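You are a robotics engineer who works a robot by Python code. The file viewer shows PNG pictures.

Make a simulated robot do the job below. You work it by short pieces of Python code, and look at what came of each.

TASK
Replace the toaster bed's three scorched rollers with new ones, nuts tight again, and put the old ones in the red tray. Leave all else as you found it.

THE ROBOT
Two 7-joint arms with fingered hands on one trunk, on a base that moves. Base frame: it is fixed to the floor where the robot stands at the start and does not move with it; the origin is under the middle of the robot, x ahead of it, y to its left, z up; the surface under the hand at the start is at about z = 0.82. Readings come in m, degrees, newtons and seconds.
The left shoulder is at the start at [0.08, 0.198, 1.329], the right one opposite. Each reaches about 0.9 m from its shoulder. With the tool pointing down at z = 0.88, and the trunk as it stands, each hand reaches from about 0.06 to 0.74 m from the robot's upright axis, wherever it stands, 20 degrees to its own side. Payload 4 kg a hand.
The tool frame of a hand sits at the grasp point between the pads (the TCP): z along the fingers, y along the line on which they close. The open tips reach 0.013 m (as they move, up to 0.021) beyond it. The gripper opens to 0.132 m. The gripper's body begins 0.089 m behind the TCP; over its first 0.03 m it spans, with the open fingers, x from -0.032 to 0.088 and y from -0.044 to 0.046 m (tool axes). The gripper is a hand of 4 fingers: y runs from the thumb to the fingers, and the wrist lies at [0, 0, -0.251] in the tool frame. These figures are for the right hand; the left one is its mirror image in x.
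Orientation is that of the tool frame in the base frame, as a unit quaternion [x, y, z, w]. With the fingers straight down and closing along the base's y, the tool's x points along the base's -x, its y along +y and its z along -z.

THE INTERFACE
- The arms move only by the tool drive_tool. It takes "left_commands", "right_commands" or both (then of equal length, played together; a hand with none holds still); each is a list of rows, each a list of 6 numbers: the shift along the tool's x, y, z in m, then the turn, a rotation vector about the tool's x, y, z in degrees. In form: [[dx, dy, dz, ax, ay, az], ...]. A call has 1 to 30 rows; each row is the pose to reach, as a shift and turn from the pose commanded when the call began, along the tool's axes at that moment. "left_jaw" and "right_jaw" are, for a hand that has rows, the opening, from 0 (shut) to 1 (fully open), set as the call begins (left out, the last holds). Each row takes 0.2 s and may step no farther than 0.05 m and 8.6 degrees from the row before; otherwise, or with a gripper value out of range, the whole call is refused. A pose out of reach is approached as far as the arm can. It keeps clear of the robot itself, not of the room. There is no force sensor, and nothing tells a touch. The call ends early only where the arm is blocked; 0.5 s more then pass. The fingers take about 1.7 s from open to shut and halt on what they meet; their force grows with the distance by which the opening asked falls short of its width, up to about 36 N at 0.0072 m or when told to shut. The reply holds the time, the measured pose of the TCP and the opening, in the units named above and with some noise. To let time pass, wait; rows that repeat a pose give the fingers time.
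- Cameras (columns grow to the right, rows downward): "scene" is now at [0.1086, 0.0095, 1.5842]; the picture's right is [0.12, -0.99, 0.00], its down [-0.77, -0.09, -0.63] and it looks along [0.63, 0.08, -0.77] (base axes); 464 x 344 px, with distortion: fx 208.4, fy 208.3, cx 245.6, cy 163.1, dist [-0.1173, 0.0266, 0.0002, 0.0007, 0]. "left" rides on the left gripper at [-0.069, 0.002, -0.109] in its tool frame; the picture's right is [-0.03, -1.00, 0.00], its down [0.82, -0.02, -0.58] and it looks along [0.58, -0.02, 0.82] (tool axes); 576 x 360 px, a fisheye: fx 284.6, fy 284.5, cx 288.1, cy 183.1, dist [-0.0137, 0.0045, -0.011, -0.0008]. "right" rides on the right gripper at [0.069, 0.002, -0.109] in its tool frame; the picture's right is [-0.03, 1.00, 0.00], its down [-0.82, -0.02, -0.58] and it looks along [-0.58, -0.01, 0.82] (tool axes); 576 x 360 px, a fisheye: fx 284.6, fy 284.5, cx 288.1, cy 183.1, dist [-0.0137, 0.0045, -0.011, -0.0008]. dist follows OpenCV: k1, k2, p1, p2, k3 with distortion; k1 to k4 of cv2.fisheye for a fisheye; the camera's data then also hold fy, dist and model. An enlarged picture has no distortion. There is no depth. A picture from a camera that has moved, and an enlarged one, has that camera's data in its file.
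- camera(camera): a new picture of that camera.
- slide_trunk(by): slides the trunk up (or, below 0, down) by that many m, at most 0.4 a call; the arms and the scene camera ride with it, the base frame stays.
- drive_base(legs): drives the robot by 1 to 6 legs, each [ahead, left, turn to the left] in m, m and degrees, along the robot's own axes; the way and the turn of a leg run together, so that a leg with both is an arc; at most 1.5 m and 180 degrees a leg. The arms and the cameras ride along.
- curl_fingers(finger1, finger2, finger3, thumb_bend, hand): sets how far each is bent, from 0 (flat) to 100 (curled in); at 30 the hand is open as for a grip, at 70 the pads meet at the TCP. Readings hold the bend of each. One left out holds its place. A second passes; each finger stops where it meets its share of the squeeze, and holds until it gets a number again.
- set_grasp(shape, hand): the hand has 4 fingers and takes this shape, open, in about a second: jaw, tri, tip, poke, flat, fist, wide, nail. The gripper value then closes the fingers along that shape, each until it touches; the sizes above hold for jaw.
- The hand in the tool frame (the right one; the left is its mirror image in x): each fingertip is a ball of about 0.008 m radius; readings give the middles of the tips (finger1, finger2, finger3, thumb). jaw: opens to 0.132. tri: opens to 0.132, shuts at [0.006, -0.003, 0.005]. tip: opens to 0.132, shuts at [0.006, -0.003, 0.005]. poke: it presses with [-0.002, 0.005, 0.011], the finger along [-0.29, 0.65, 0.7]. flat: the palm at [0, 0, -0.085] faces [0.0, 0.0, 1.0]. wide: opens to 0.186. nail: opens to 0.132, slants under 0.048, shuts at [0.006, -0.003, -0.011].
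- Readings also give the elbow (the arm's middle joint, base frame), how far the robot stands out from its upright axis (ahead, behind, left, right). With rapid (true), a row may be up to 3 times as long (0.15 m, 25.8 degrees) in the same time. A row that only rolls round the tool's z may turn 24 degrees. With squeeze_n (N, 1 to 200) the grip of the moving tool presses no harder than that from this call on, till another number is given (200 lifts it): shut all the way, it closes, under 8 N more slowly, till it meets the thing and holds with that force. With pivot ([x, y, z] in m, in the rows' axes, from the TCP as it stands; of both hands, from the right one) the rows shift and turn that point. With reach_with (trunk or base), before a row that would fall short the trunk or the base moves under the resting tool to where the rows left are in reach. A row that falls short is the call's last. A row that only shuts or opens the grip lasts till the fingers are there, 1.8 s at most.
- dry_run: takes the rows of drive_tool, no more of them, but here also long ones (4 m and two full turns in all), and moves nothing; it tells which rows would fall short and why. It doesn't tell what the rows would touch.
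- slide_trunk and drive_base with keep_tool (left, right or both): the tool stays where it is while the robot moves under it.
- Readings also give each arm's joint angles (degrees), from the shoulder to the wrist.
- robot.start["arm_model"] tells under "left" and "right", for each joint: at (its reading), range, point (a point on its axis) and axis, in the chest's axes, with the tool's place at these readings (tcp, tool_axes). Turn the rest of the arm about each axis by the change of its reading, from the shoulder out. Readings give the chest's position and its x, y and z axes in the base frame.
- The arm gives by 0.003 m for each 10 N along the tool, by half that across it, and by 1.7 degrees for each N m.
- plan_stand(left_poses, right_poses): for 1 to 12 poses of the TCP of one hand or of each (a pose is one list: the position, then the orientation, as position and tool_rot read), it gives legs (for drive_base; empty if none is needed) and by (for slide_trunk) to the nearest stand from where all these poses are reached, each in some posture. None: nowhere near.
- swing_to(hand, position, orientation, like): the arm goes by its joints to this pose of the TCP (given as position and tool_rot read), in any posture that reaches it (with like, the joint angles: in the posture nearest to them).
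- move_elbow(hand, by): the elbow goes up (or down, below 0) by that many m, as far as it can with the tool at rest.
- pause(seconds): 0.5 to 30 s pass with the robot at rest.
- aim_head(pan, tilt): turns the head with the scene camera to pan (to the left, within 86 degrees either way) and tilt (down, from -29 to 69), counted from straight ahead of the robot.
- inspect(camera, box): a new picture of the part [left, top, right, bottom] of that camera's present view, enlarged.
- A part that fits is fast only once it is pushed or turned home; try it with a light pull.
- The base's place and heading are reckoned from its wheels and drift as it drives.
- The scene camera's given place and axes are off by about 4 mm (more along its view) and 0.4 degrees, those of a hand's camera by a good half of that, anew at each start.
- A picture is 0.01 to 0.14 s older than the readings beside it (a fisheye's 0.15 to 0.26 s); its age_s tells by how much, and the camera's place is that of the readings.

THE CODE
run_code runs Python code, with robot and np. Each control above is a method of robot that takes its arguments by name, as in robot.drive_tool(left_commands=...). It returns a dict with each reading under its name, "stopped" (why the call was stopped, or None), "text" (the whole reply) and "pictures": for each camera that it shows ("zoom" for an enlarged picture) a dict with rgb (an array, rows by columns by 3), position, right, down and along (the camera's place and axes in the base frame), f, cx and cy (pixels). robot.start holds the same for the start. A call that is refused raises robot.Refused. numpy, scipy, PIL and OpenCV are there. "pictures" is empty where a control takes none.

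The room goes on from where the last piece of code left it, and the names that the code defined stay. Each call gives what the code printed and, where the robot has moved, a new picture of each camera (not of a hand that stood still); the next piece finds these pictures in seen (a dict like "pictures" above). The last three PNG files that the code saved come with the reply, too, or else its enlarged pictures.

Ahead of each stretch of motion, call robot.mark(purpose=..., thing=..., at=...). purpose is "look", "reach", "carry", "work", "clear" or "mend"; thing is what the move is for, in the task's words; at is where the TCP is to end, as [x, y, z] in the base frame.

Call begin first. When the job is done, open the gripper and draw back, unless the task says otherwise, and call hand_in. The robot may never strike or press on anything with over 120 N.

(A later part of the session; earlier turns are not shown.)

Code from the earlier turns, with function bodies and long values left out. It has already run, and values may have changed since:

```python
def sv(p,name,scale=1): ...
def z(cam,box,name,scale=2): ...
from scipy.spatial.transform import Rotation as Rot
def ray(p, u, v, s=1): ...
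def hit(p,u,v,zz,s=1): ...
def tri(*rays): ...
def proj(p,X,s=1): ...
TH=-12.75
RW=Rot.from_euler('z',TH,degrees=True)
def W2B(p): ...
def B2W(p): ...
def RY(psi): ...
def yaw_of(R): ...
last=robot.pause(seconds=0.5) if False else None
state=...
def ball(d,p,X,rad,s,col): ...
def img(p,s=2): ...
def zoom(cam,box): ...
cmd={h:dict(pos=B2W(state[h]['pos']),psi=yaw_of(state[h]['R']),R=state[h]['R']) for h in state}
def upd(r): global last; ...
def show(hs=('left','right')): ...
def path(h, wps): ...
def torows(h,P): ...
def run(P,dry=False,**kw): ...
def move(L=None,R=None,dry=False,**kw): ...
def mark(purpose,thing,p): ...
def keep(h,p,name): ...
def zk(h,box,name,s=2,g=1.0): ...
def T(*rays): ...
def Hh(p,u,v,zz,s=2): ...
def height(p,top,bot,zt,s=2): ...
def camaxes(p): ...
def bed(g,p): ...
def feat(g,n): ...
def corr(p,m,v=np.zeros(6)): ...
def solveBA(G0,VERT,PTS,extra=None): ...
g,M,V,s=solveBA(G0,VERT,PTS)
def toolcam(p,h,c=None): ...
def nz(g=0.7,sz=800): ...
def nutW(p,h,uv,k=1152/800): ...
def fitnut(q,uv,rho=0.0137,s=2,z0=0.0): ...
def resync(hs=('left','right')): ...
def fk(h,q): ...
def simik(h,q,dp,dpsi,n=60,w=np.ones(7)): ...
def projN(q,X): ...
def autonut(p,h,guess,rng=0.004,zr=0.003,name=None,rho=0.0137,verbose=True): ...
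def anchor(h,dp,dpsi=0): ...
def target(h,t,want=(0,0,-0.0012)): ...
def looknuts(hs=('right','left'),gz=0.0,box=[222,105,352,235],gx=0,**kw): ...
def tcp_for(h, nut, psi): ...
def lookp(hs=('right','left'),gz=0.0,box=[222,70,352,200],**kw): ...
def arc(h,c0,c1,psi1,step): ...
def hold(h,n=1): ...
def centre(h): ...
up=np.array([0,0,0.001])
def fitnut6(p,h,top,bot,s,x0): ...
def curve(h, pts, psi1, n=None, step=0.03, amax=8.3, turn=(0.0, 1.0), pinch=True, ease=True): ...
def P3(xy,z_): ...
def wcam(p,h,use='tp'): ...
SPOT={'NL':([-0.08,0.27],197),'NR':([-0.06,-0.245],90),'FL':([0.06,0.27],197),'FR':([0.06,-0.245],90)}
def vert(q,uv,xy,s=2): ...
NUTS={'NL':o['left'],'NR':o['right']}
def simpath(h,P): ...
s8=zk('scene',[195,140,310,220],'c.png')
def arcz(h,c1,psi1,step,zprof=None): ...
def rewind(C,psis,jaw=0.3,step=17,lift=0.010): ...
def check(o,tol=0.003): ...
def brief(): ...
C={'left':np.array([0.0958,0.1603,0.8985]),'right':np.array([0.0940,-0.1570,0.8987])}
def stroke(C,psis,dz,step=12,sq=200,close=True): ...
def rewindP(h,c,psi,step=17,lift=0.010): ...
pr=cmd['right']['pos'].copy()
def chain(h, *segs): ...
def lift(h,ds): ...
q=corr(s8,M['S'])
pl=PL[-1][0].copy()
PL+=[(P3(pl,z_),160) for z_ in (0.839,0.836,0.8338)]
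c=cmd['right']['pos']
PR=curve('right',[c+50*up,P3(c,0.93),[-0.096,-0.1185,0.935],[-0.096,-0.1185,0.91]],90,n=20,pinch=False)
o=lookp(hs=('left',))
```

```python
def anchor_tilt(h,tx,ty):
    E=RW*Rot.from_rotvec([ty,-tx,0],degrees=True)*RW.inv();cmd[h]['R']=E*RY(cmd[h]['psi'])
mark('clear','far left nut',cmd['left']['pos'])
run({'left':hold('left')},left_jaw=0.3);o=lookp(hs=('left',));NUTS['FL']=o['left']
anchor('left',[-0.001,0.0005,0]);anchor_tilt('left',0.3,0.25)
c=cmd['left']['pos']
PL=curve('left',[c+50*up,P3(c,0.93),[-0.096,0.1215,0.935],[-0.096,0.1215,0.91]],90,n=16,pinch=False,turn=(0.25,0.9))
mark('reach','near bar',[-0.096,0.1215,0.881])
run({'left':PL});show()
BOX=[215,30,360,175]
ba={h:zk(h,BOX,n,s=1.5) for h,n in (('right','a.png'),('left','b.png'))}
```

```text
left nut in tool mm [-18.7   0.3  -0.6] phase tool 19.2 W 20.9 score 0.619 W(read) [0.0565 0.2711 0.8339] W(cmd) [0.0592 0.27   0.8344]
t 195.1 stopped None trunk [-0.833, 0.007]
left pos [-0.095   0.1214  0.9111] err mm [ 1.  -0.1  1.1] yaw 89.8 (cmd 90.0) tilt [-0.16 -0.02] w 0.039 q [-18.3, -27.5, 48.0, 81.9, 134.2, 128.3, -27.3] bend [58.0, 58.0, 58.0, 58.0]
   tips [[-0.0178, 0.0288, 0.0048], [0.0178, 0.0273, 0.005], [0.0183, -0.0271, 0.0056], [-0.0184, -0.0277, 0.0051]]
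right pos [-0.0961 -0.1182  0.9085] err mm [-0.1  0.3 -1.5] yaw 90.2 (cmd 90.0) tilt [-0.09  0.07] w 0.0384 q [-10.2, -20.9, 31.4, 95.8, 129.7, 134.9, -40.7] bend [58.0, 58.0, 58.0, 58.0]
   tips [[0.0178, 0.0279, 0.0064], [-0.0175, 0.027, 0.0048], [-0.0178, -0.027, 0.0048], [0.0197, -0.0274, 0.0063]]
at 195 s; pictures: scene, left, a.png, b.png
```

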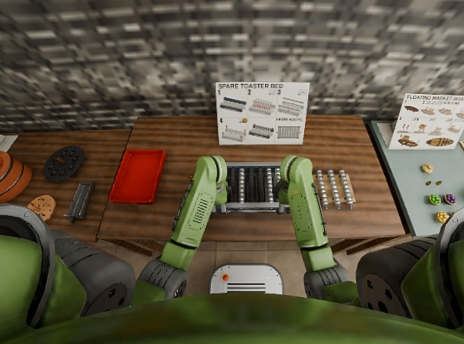

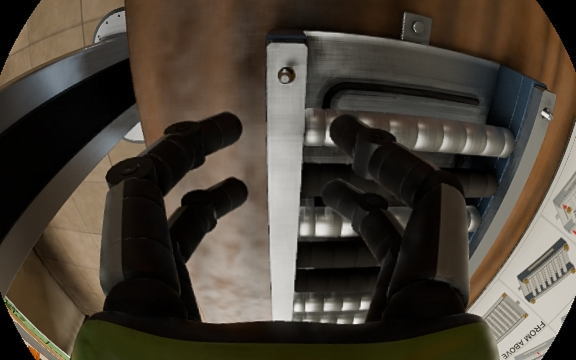

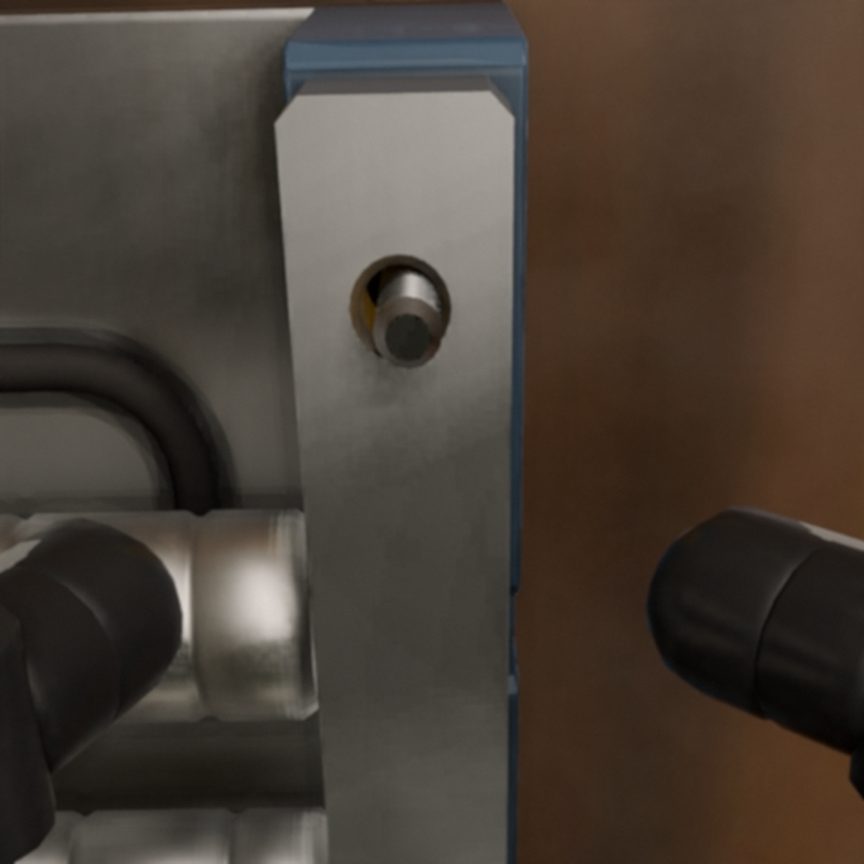

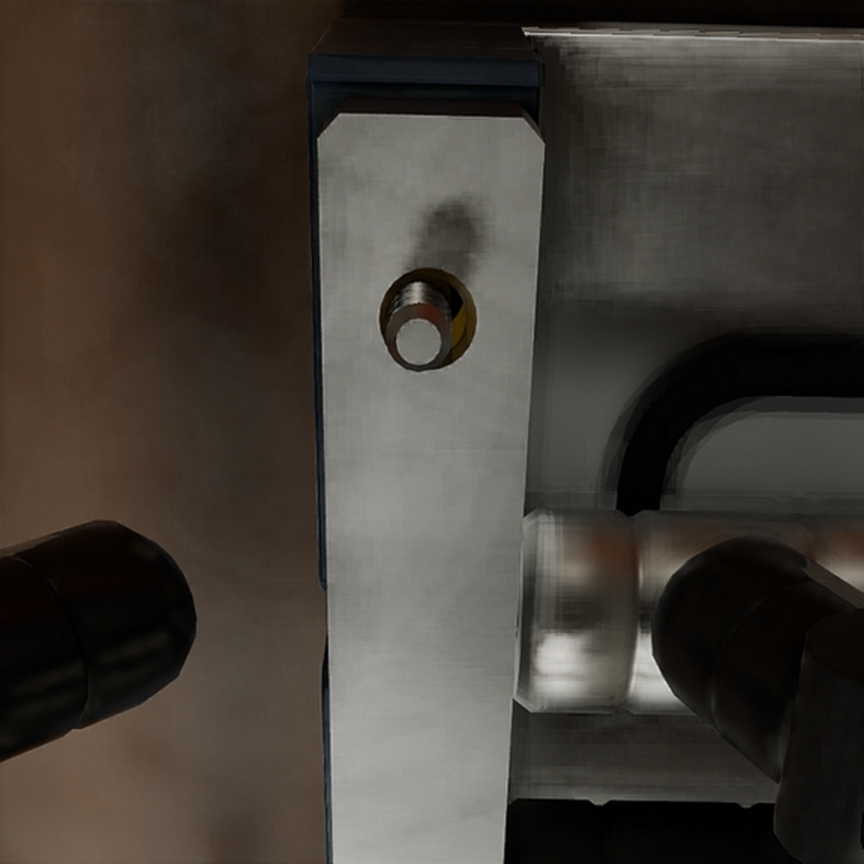

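```python
def TZ(p,h,uv,zw,s=1.5):
    # point in tool frame on the world plane z=zw (by the reading)
    return np.round(hit(toolcam(p,h),uv[0],uv[1],p['tp'][2]-zw,s)*1000,1)
def WZ(p,h,uv,zw,s=1.5,use='cp'):
    t=TZ(p,h,uv,zw,s)/1000;return B2W(p[use]+p[use[0]+'R'].apply(t))
for h,d in (('right',dict(hole=(401,307),eL=(276,124),eR=(514,120),eL2=(329,860),eR2=(506,860))),('left',dict(hole=(428,318),eL=(319,138),eR=(545,141),eL2=(333,860),eR2=(505,860)))):
    print(h,{k:TZ(ba[h],h,v,0.880).tolist() for k,v in d.items()})
    print('  hole W cmd',WZ(ba[h],h,d['hole'],0.880),'read',WZ(ba[h],h,d['hole'],0.880,use='tp'))
print('roller R',TZ(ba['right'],'right',(260,509),0.8635),TZ(ba['right'],'right',(260,720),0.8635),TZ(ba['right'],'right',(280,810),0.8635))
print('roller L',TZ(ba['left'],'left',(570,509),0.8635),TZ(ba['left'],'left',(570,713),0.8635),TZ(ba['left'],'left',(560,800),0.8635))
print('stud',TZ(ba['right'],'right',(408,337),0.8887),TZ(ba['left'],'left',(419,342),0.8887))
```

```text
right {'hole': [37.8, -1.1, 28.5], 'eL': [52.5, -10.8, 28.5], 'eR': [52.3, 8.8, 28.5], 'eL2': [-20.4, -11.3, 28.5], 'eR2': [-20.9, 8.4, 28.5]}
  hole W cmd [-0.0949 -0.1563  0.8815] read [-0.0949 -0.156   0.88  ]
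left {'hole': [-37.0, 0.2, 31.1], 'eL': [-51.5, 9.9, 31.1], 'eR': [-51.8, -9.5, 31.1], 'eL2': [22.9, 9.9, 31.1], 'eR2': [22.4, -10.0, 31.1]}
  hole W cmd [-0.0962  0.1585  0.8789] read [-0.0952  0.1584  0.88  ]
roller R [ 13.9 -17.4  45. ] [-11.5 -19.8  45. ] [-23.8 -18.5  45. ]
roller L [-13.3 -15.9  47.6] [ 11.9 -17.9  47.6] [ 24.2 -17.6  47.6]
stud [37.4 -0.3 19.8] [-37.    1.   22.4]
at 195 s; pictures: none, as the robot has not moved
```

```python
GN={'right':np.array([-0.0949,-0.1193,0.8812]),'left':np.array([-0.0961,0.1220,0.8808])}
move(L=[(GN['left']+8*up,None,0.012),(GN['left'],None,0.004)],R=[(GN['right']+8*up,None,0.012),(GN['right'],None,0.004)],left_jaw=0.28,right_jaw=0.28);brief()
mark('work','near bar',GN['right']+30*up)
run({h:hold(h)+lift(h,(1.5,4,7,10)) for h in GN},left_jaw=0,right_jaw=0,squeeze_n=30);show()
BOX2=[215,40,360,185]
bb={h:zk(h,BOX2,n,s=1.5) for h,n in (('right','a.png'),('left','b.png'))}
```

```text
t 196.4 {'left': ([-0.2, -2.1, 2.2], 0.883), 'right': ([0.5, 0.2, 3.1], 0.8843)}
t 198.4 stopped None trunk [-0.833, 0.007]
left pos [-0.0963  0.1207  0.8911] err mm [-0.2 -1.3  0.3] yaw 89.9 (cmd 90.0) tilt [ 0.09 -0.07] w 0.0154 q [-18.4, -26.4, 44.8, 81.5, 136.7, 124.0, -24.6] bend [66.0, 66.0, 67.0, 66.0]
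   tips [[-0.0177, 0.0159, 0.0048], [0.0186, 0.0158, 0.0044], [0.0176, -0.014, 0.0041], [-0.0183, -0.0134, 0.0038]]
right pos [-0.0951 -0.1189  0.8919] err mm [-0.2  0.4  0.7] yaw 90.2 (cmd 90.0) tilt [0. 0.] w 0.0139 q [-10.2, -19.7, 28.4, 94.9, 132.7, 130.3, -37.7] bend [65.0, 66.0, 67.0, 66.0]
   tips [[0.0182, 0.0159, 0.0049], [-0.0179, 0.017, 0.0052], [-0.0169, -0.013, 0.0039], [0.0191, -0.0127, 0.0048]]
at 198 s; pictures: scene, right, left, a.png, b.png
```

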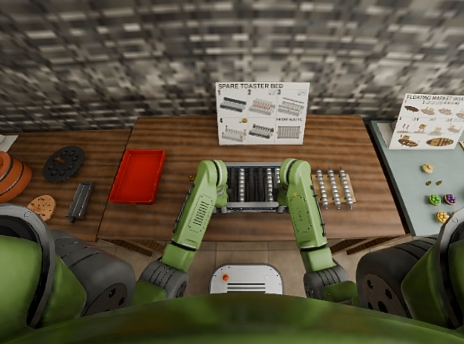

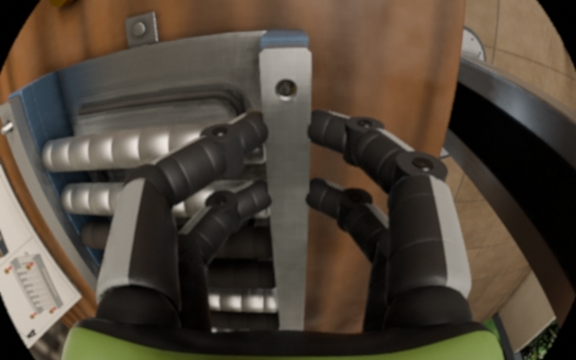

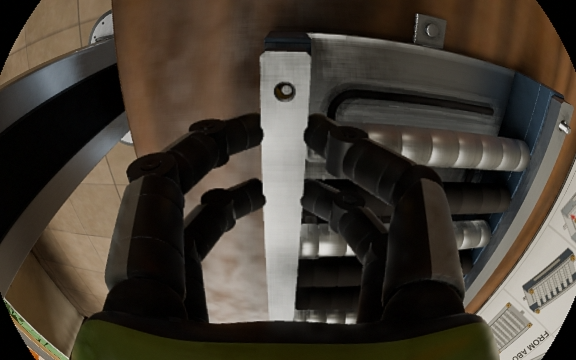

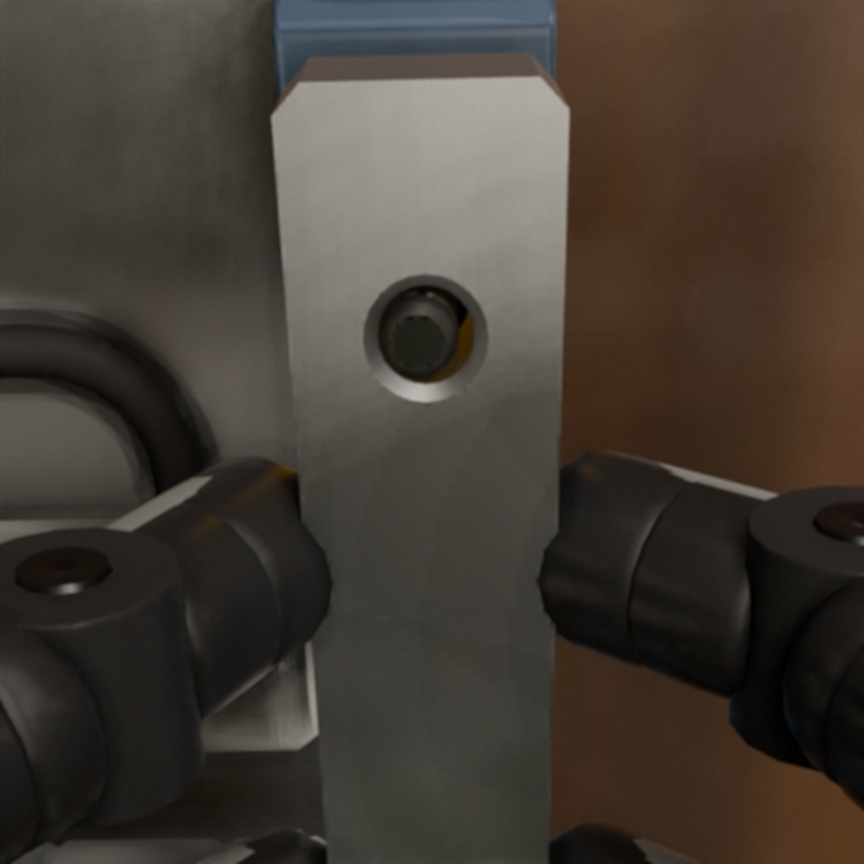

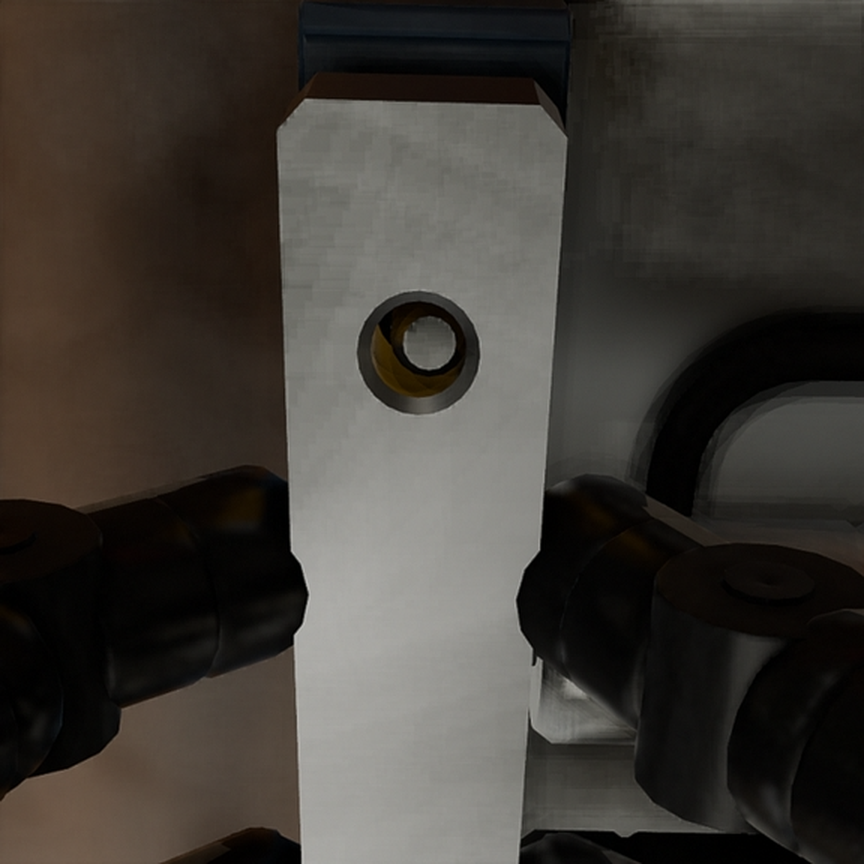

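```python
def barpose(p,h,eL,eR,hole,s=1.5,wid=0.0196):
    q=toolcam(p,h);zs=np.linspace(-0.01,0.04,501)
    w=[np.linalg.norm(hit(q,*eL,z_,s)-hit(q,*eR,z_,s)) for z_ in zs];z_=np.interp(wid,w,zs)
    X=hit(q,*hole,z_,s);print(h,'bar hole in tool mm',np.round(X*1000,1));return X
barpose(ba['right'],'right',(276,124),(514,120),(401,307));barpose(ba['left'],'left',(319,138),(545,141),(428,318))
barpose(bb['right'],'right',(272,118),(570,108),(426,338));barpose(bb['left'],'left',(278,129),(568,138),(419,352))
def both(fn): return {h:fn(h) for h in ('left','right')}
XP=-0.170
def barpath(h):
    c=cmd[h]['pos'];return chain(h,lambda:lift(h,(4,9,14,20)),lambda:curve(h,[c+30*up,[XP,c[1],0.922],[XP,c[1],0.88],[XP,c[1],0.845]],None,n=14,pinch=False))
PP=both(barpath)
for h in PP: print(np.round(simpath(h,PP[h])[-1]))
mark('carry','near bar',[XP,-0.119,0.835])
run(PP);show()
bc={h:zk(h,BOX2,n,s=1.5) for h,n in (('right','a.png'),('left','b.png'))}
```

```text
right bar hole in tool mm [38.  -1.  27.9]
left bar hole in tool mm [-36.7   0.2  32.1]
right bar hole in tool mm [37.6  1.3  0.7]
left bar hole in tool mm [-37.2   0.8   0.8]
[-24. -35.  37.  90. 143. 113. -13.]
[-13. -29.  21. 103. 141. 117. -27.]
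t 202.4 stopped None trunk [-0.833, 0.007]
left pos [-0.1699  0.1208  0.8476] err mm [ 0.1 -1.2  2.6] yaw 89.8 (cmd 90.0) tilt [-0.07 -0.09] w 0.0153 q [-23.6, -35.1, 36.9, 90.7, 142.9, 113.0, -13.2] bend [66.0, 66.0, 67.0, 66.0]
   tips [[-0.0177, 0.0159, 0.0048], [0.018, 0.0155, 0.004], [0.0178, -0.013, 0.0035], [-0.0183, -0.0134, 0.0038]]
right pos [-0.1694 -0.1189  0.846 ] err mm [0.6 0.4 1. ] yaw 90.1 (cmd 90.0) tilt [0. 0.] w 0.0141 q [-13.3, -29.0, 20.8, 103.2, 140.9, 116.6, -26.3] bend [65.0, 66.0, 67.0, 66.0]
   tips [[0.0182, 0.0159, 0.0049], [-0.018, 0.0162, 0.0039], [-0.0169, -0.013, 0.0039], [0.0186, -0.0132, 0.0047]]
at 202 s; pictures: scene, right, left, a.png, b.png
```

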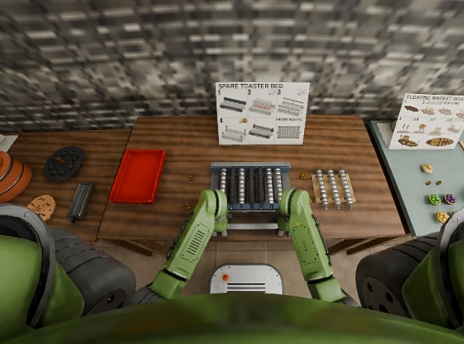

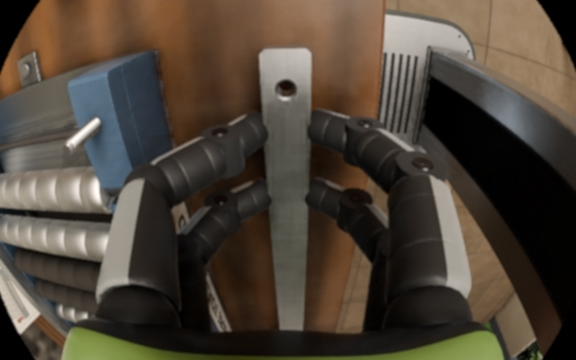

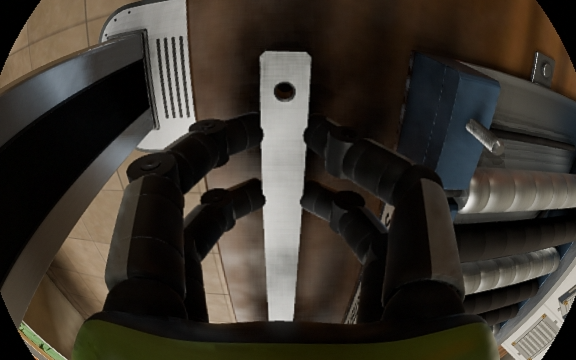

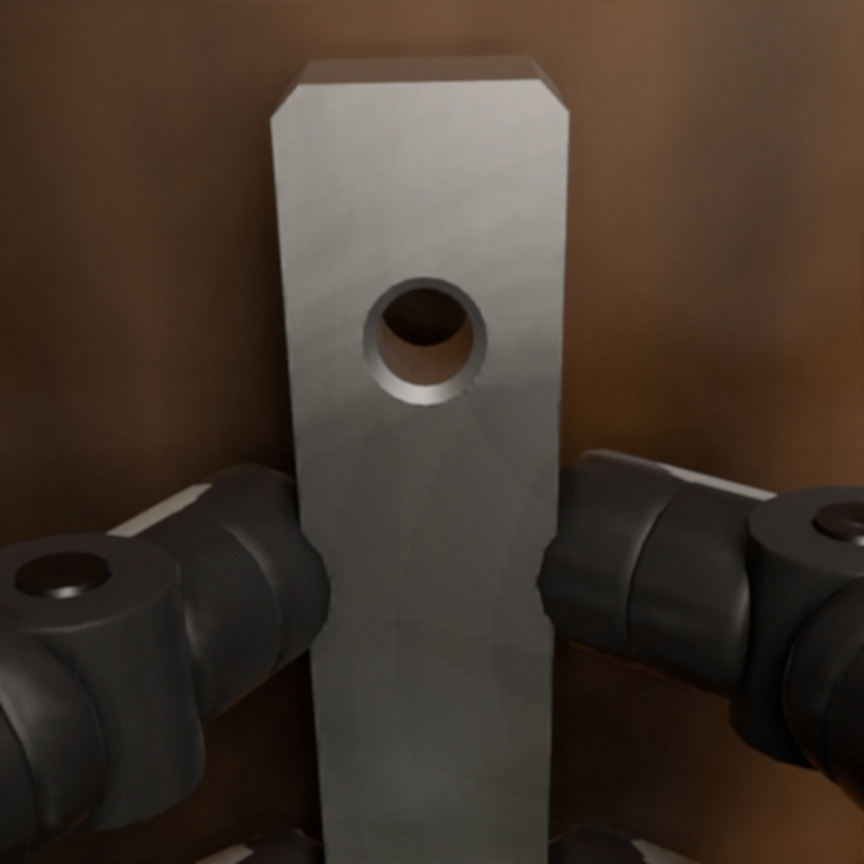

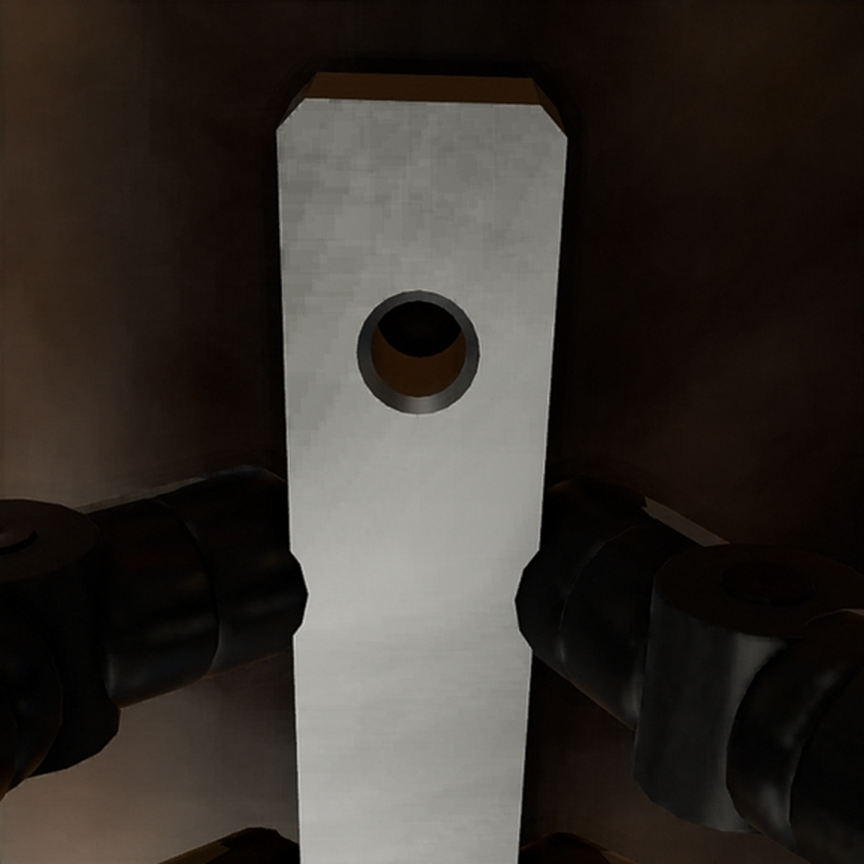

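```python
PN={'left':P3(cmd['left']['pos'],0.8310),'right':P3(cmd['right']['pos'],0.8320)}
run({h:path(h,[(PN[h]+3*up,None,0.004),(PN[h],None,0.002)]) for h in PN});brief()
mark('clear','near bar',PN['right'])
run({h:hold(h) for h in PN},left_jaw=0.27,right_jaw=0.27);brief()
bd={h:zk(h,BOX2,n,s=1.5) for h,n in (('right','a.png'),('left','b.png'))}
GF={'right':np.array([0.0940,-0.1190,0.912]),'left':np.array([0.0935,0.1220,0.912])}
PP={h:curve(h,[PN[h]+55*up,P3(PN[h],0.935),P3(GF[h],0.94),GF[h]],None,n=15,pinch=False) for h in PN}
mark('reach','far bar',P3(GF['right'],0.881))
run(PP);show()
for dz in (0.10,0.13):
  for h in PN:
    q0=simik(h,state[h]['q'],[0,0,dz],0)[-1]
    tg={'park':([0.168,GF[h][1],0.833],0)}
    tg.update({'roller':([0,0.04 if h=='left' else -0.04,0.87],90 if h=='left' else -90)})
    tg.update({'tray':([0.06,0.52,0.85],90)} if h=='left' else {'rack':([-0.01,-0.42,0.85],-90)})
    for k_,(p,da) in tg.items():
        d=Rot.from_euler('z',TH+13.2,degrees=True).apply(np.array(p)-cmd[h]['pos']);print(dz,h,k_,np.round(simik(h,q0,d,da)[-1]))
```

```text
t 203.7 {'left': ([-0.7, -0.6, 1.8], 0.8328), 'right': ([-2.0, -0.4, 1.4], 0.8334)}
t 206.0 {'left': ([0.5, -1.2, 3.0], 0.834), 'right': ([0.0, 0.6, 3.1], 0.8351)}
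t 210.2 stopped None trunk [-0.833, 0.007]
left pos [0.0939 0.1195 0.9119] err mm [ 0.4 -2.5 -0.1] yaw 90.0 (cmd 90.0) tilt [-0.07 -0.09] w 0.0364 q [-11.5, 16.8, 29.6, 48.5, 141.2, 116.4, -27.1] bend [59.0, 59.0, 59.0, 59.0]
   tips [[-0.018, 0.026, 0.0046], [0.0176, 0.0262, 0.0056], [0.0181, -0.0257, 0.005], [-0.0179, -0.0261, 0.0046]]
right pos [ 0.0942 -0.1177  0.9127] err mm [0.2 1.3 0.7] yaw 90.4 (cmd 90.0) tilt [-0.09  0.07] w 0.0355 q [-6.5, 19.9, 18.5, 59.7, 138.4, 121.3, -35.7] bend [59.0, 59.0, 59.0, 59.0]
   tips [[0.0179, 0.0261, 0.0053], [-0.018, 0.0262, 0.0043], [-0.0176, -0.0257, 0.0055], [0.0181, -0.0258, 0.0055]]
0.1 left park [-10.  43.  13.  31. 147. 105. -23.]
0.1 left roller [-25.   5.  32.  75. 122. 145.  57.]
0.1 left tray [ 33.  30.  21.  46. 139. 120.  17.]
0.1 right park [ -6.  43.   7.  41. 145. 110. -30.]
0.1 right roller [-19.   7.  20.  88. 114. 155.  42.]
0.1 right rack [ 32.  13.  21.  74. 127. 139.   4.]
0.13 left park [-10.  40.  18.  34. 143. 113. -27.]
0.13 left roller [-25.   5.  36.  76. 113. 156.  48.]
0.13 left tray [ 33.  29.  24.  48. 135. 127.  12.]
0.13 right park [ -6.  41.  11.  44. 140. 118. -34.]
0.13 right roller [-19.   7.  25.  88.  98. 172.  26.]
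0.13 right rack [ 32.  13.  24.  76. 120. 148.  -3.]
at 210 s; pictures: scene, right, left, a.png, b.png
```

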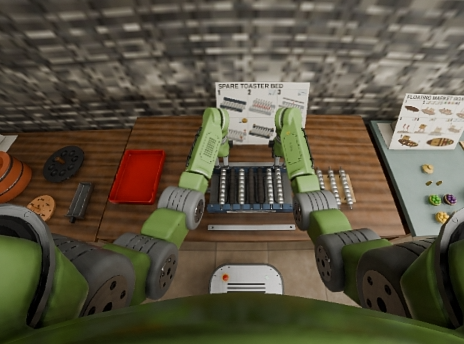

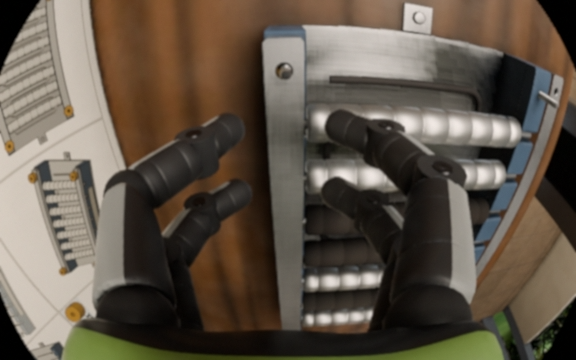

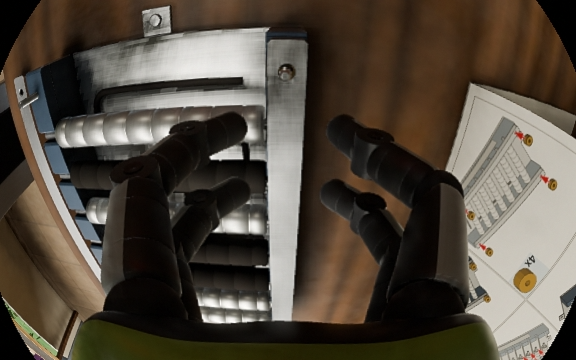

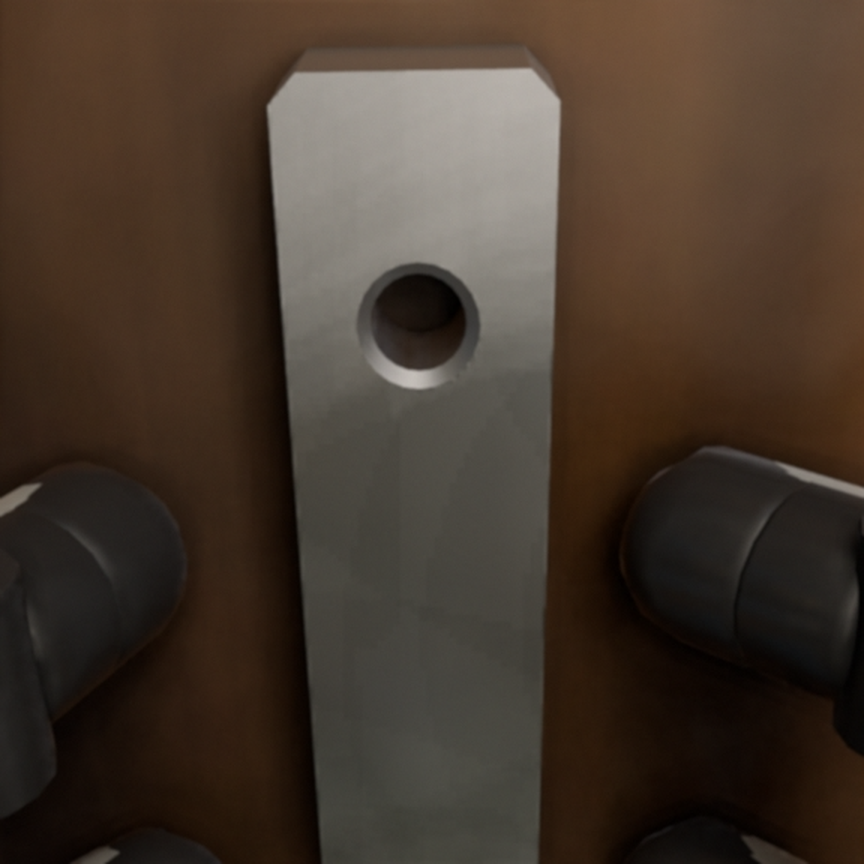

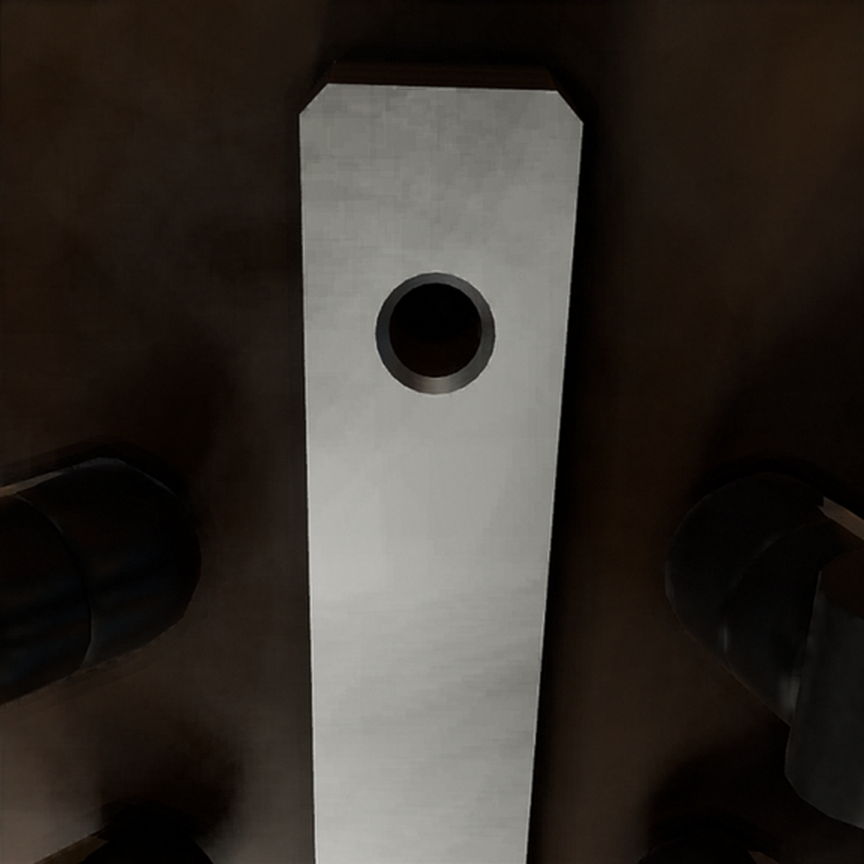

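```python
for h,pts in (('right',((267,104),(561,100),(419,326))),('left',((300,114),(583,123),(435,333)))):
    t=barpose(bd[h],h,*pts);print('  W cmd',B2W(bd[h]['cp']+bd[h]['cR'].apply(t)),'read',B2W(bd[h]['tp']+bd[h]['tR'].apply(t)))
r=robot.slide_trunk(by=-0.088,keep_tool='both');upd(r);show()
be={h:zk(h,BOX,n,s=1.5) for h,n in (('right','a.png'),('left','b.png'))}
```

```text
right bar hole in tool mm [37.9  0.8  2.6]
  W cmd [-0.1708 -0.1572  0.8294] read [-0.1706 -0.1566  0.8325]
left bar hole in tool mm [-37.6  -0.4   4.1]
  W cmd [-0.1696  0.1596  0.8269] read [-0.1691  0.1584  0.8298]
t 213.6 stopped None trunk [-0.782, 0.058]
left pos [0.0941 0.1202 0.9135] err mm [ 0.6 -1.8  1.5] yaw 90.0 (cmd 90.0) tilt [-0.07 -0.09] w 0.0364 q [-11.4, 14.8, 36.5, 51.6, 133.8, 128.9, -34.5] bend [59.0, 59.0, 59.0, 59.0]
   tips [[-0.018, 0.026, 0.0046], [0.0176, 0.0262, 0.0056], [0.0181, -0.0257, 0.005], [-0.0179, -0.0261, 0.0046]]
right pos [ 0.0938 -0.1175  0.9126] err mm [-0.2  1.5  0.6] yaw 90.4 (cmd 90.0) tilt [-0.16 -0.02] w 0.0355 q [-6.5, 20.6, 19.5, 67.4, 128.2, 137.2, -45.9] bend [59.0, 59.0, 59.0, 59.0]
   tips [[0.0179, 0.0261, 0.0053], [-0.018, 0.0262, 0.0043], [-0.0176, -0.0257, 0.0055], [0.0181, -0.0258, 0.0055]]
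at 214 s; pictures: scene, a.png, b.png
```

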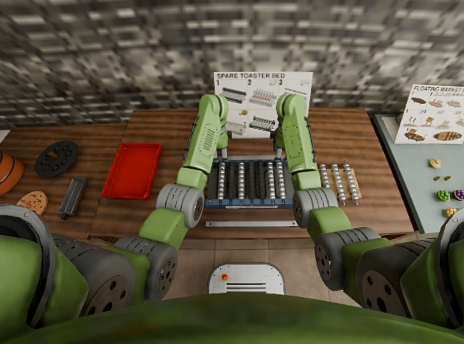

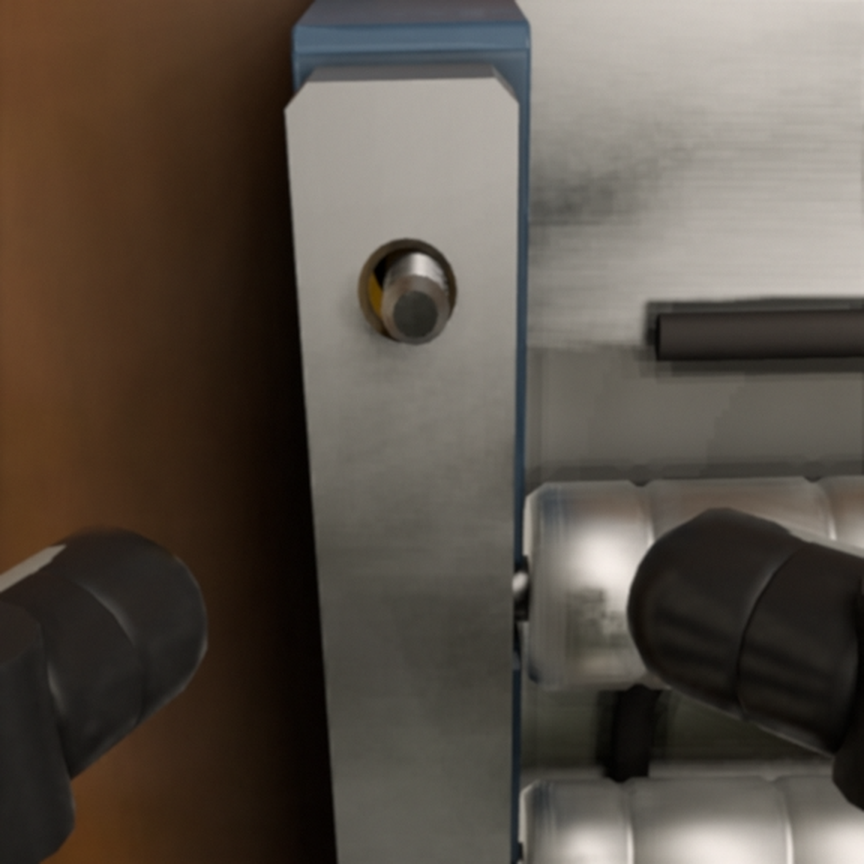

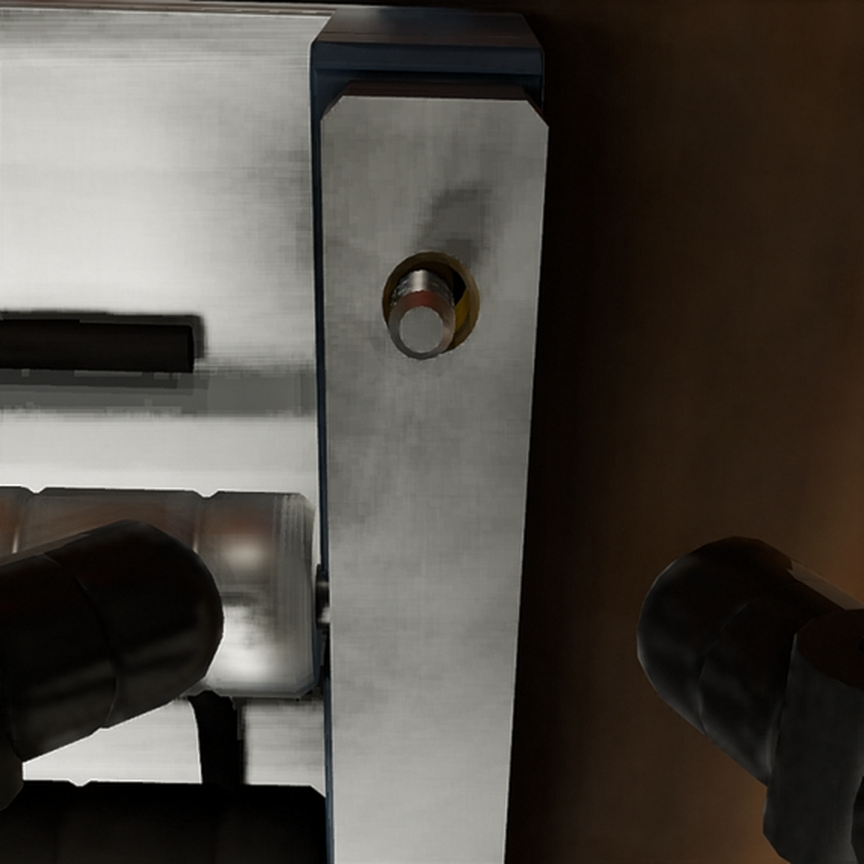

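```python
print(last['text'][-500:])
for h,pts in (('right',((285,110),(519,104),(408,289))),('left',((322,121),(549,127),(432,302)))):
    t=barpose(be[h],h,*pts);print('  W cmd',B2W(be[h]['cp']+be[h]['cR'].apply(t)),'read',B2W(be[h]['tp']+be[h]['tR'].apply(t)))
print('roller R',TZ(be['right'],'right',(570,481),0.861),TZ(be['right'],'right',(570,689),0.861))
print('roller L',TZ(be['left'],'left',(270,492),0.861),TZ(be['left'],'left',(270,698),0.861))
PP={h:path(h,[([0.168,cmd[h]['pos'][1],0.912],None),([0.168,cmd[h]['pos'][1],0.83],None)]) for h in GF}
run(PP,dry=True)
for h in PP: print(np.round(simpath(h,PP[h])[-1]))
for h,uv in (('right',[(75,0),(100,90),(125,165)]),('left',[(472,82),(450,170)])):
    q=wcam(keep(h,robot.camera(camera=h)['pictures'][h],''),h);print([Hh(q,u,v,0.82,1) for u,v in uv])
```

```text
.0257, 0.0055], [0.0181, -0.0258, 0.0055]]
right_joint angles: [-6.5, 20.6, 19.5, 67.4, 128.2, 137.2, -45.9]
right_elbow: [0.5145, 0.0889, 1.1096]
right hand out of reach, approached as far as the arm can: row 1
trunk travel left (down, up): [-0.782, 0.058]
robot x, y, heading: [0.2863, 0.3239, -13.2]
stands out: [0.641, 0.275, 0.278, 0.275]
chest position: [0.2912, 0.3207, 1.3733]
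chest axes: [[0.974, -0.2267, -0.003], [0.2267, 0.974, 0.0001], [0.0029, -0.0008, 1.0]]
head pan, tilt: [0.1, 58.0]
right bar hole in tool mm [38.8 -0.4 30.9]
  W cmd [ 0.0944 -0.1578  0.8811] read [ 0.0945 -0.1563  0.8817]
left bar hole in tool mm [-38.1  -0.1  32.3]
  W cmd [0.0936 0.1601 0.8797] read [0.0942 0.1583 0.8812]
roller R [13.8 16.3 51.6] [-11.7  17.   51.6]
roller L [-12.6  17.6  52.5] [13.3 18.7 52.5]
every row is in reach
left fingertips at the last pose, as now bent (base frame): [[0.92, 0.293, 0.826], [0.912, 0.258, 0.826], [0.963, 0.246, 0.825], [0.971, 0.281, 0.826]]
right fingertips at the last pose, as now bent (base frame): [[0.859, 0.026, 0.827], [0.867, 0.061, 0.827], [0.917, 0.05, 0.827], [0.91, 0.015, 0.827]]
[ -6.  52.  -6.  34. 151.  95. -23.]
[-10.  55.  -3.  23. 154.  89. -16.]
[array([ 0.2613, -0.2282,  0.82  ]), array([ 0.2488, -0.1435,  0.82  ]), array([ 0.2449, -0.069 ,  0.82  ])]
[array([0.2477, 0.1538, 0.82  ]), array([0.2518, 0.0661, 0.82  ])]
at 214 s; pictures: scene
```

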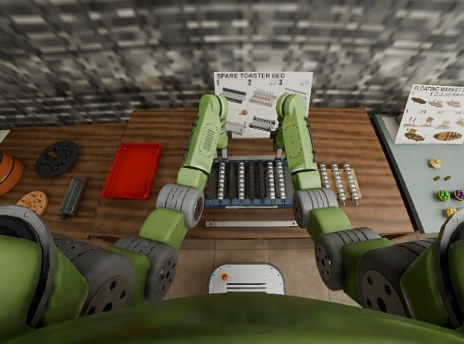

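```python
r=robot.slide_trunk(by=-0.03,keep_tool='both');upd(r);show();print([l for l in r['text'].split('\n') if 'reach' in l])
be={h:zk(h,BOX,n,s=1.5) for h,n in (('right','a.png'),('left','b.png'))}
def findhole(p,h,guess_z,s=1.5):
    return None
```

```text
t 214.8 stopped None trunk [-0.752, 0.088]
left pos [0.0941 0.1199 0.9135] err mm [ 0.6 -2.1  1.5] yaw 90.0 (cmd 90.0) tilt [-0.07 -0.09] w 0.0364 q [-11.5, 14.8, 38.6, 53.2, 129.4, 135.4, -38.8] bend [59.0, 59.0, 59.0, 59.0]
   tips [[-0.018, 0.026, 0.0046], [0.0176, 0.0262, 0.0056], [0.0181, -0.0257, 0.005], [-0.0179, -0.0261, 0.0046]]
right pos [ 0.094  -0.1178  0.9126] err mm [0.  1.2 0.6] yaw 90.4 (cmd 90.0) tilt [-0.09  0.07] w 0.0355 q [-6.5, 21.3, 20.5, 69.7, 122.2, 145.1, -51.9] bend [59.0, 59.0, 59.0, 59.0]
   tips [[0.0179, 0.0261, 0.0053], [-0.018, 0.0262, 0.0043], [-0.0176, -0.0257, 0.0055], [0.0181, -0.0258, 0.0055]]
[]
at 215 s; pictures: scene, a.png, b.png
```

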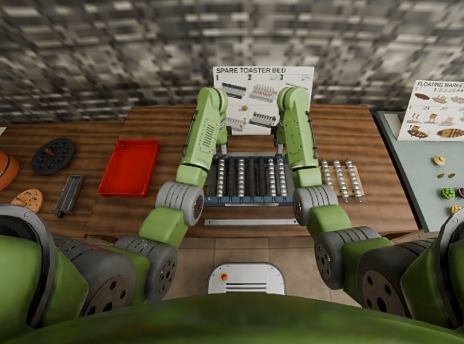

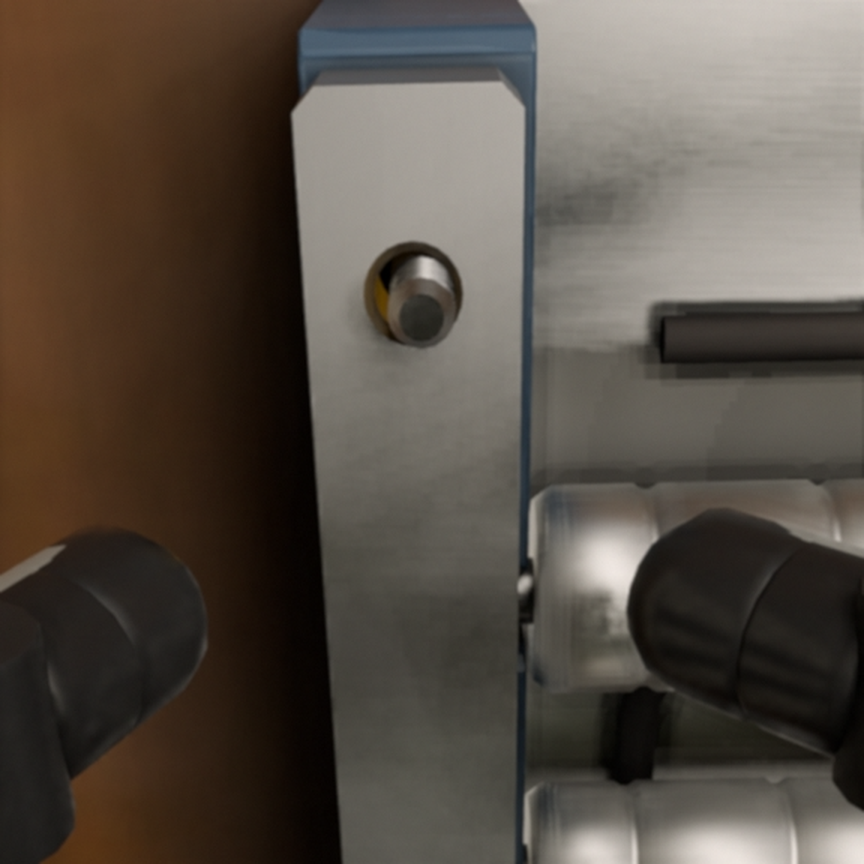

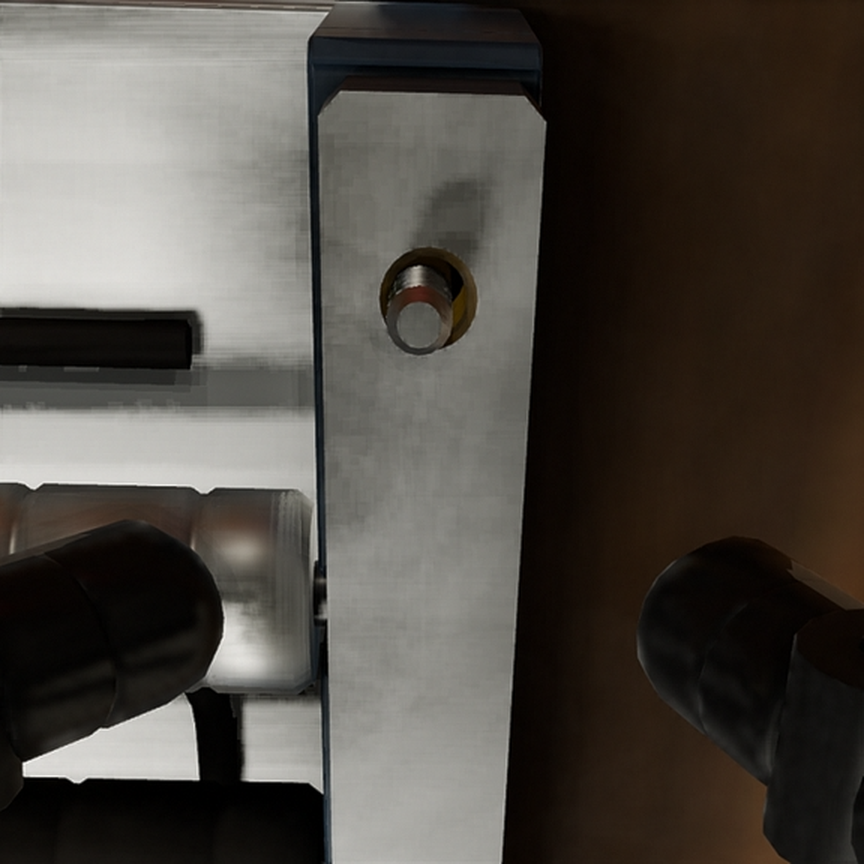

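```python
GF={'right':np.array([0.0940,-0.1198,0.8800]),'left':np.array([0.0934,0.1222,0.8792])}
run({h:path(h,[(GF[h]+8*up,None,0.012),(GF[h],None,0.004)]) for h in GF});brief()
mark('work','far bar',GF['right']+30*up)
run({h:hold(h)+lift(h,(1.5,4,7,11)) for h in GF},left_jaw=0,right_jaw=0,squeeze_n=30);show()
bf={h:zk(h,BOX2,n,s=1.5) for h,n in (('right','a.png'),('left','b.png'))}
```

```text
t 216.8 {'left': ([1.4, -1.9, 0.6], 0.8798), 'right': ([1.0, 0.5, 2.1], 0.8821)}
t 219.3 stopped None trunk [-0.756, 0.084]
left pos [0.0932 0.1217 0.8914] err mm [-0.2 -0.5  1.2] yaw 89.8 (cmd 90.0) tilt [ 0.09 -0.07] w 0.0143 q [-11.4, 14.9, 35.2, 54.1, 132.5, 130.8, -36.0] bend [68.0, 68.0, 69.0, 65.0]
   tips [[-0.0178, 0.0132, 0.0043], [0.0185, 0.0127, 0.0047], [0.0181, -0.0111, 0.0032], [-0.0183, -0.0148, 0.0046]]
right pos [ 0.0941 -0.1199  0.8915] err mm [ 0.1 -0.1  0.5] yaw 90.4 (cmd 90.0) tilt [-0.16 -0.02] w 0.0172 q [-6.4, 21.8, 16.9, 69.8, 126.8, 139.2, -47.6] bend [66.0, 66.0, 67.0, 65.0]
   tips [[0.0175, 0.0141, 0.0041], [-0.0176, 0.0144, 0.0039], [-0.0183, -0.014, 0.0045], [0.0179, -0.0142, 0.0039]]
at 219 s; pictures: scene, right, left, a.png, b.png
```

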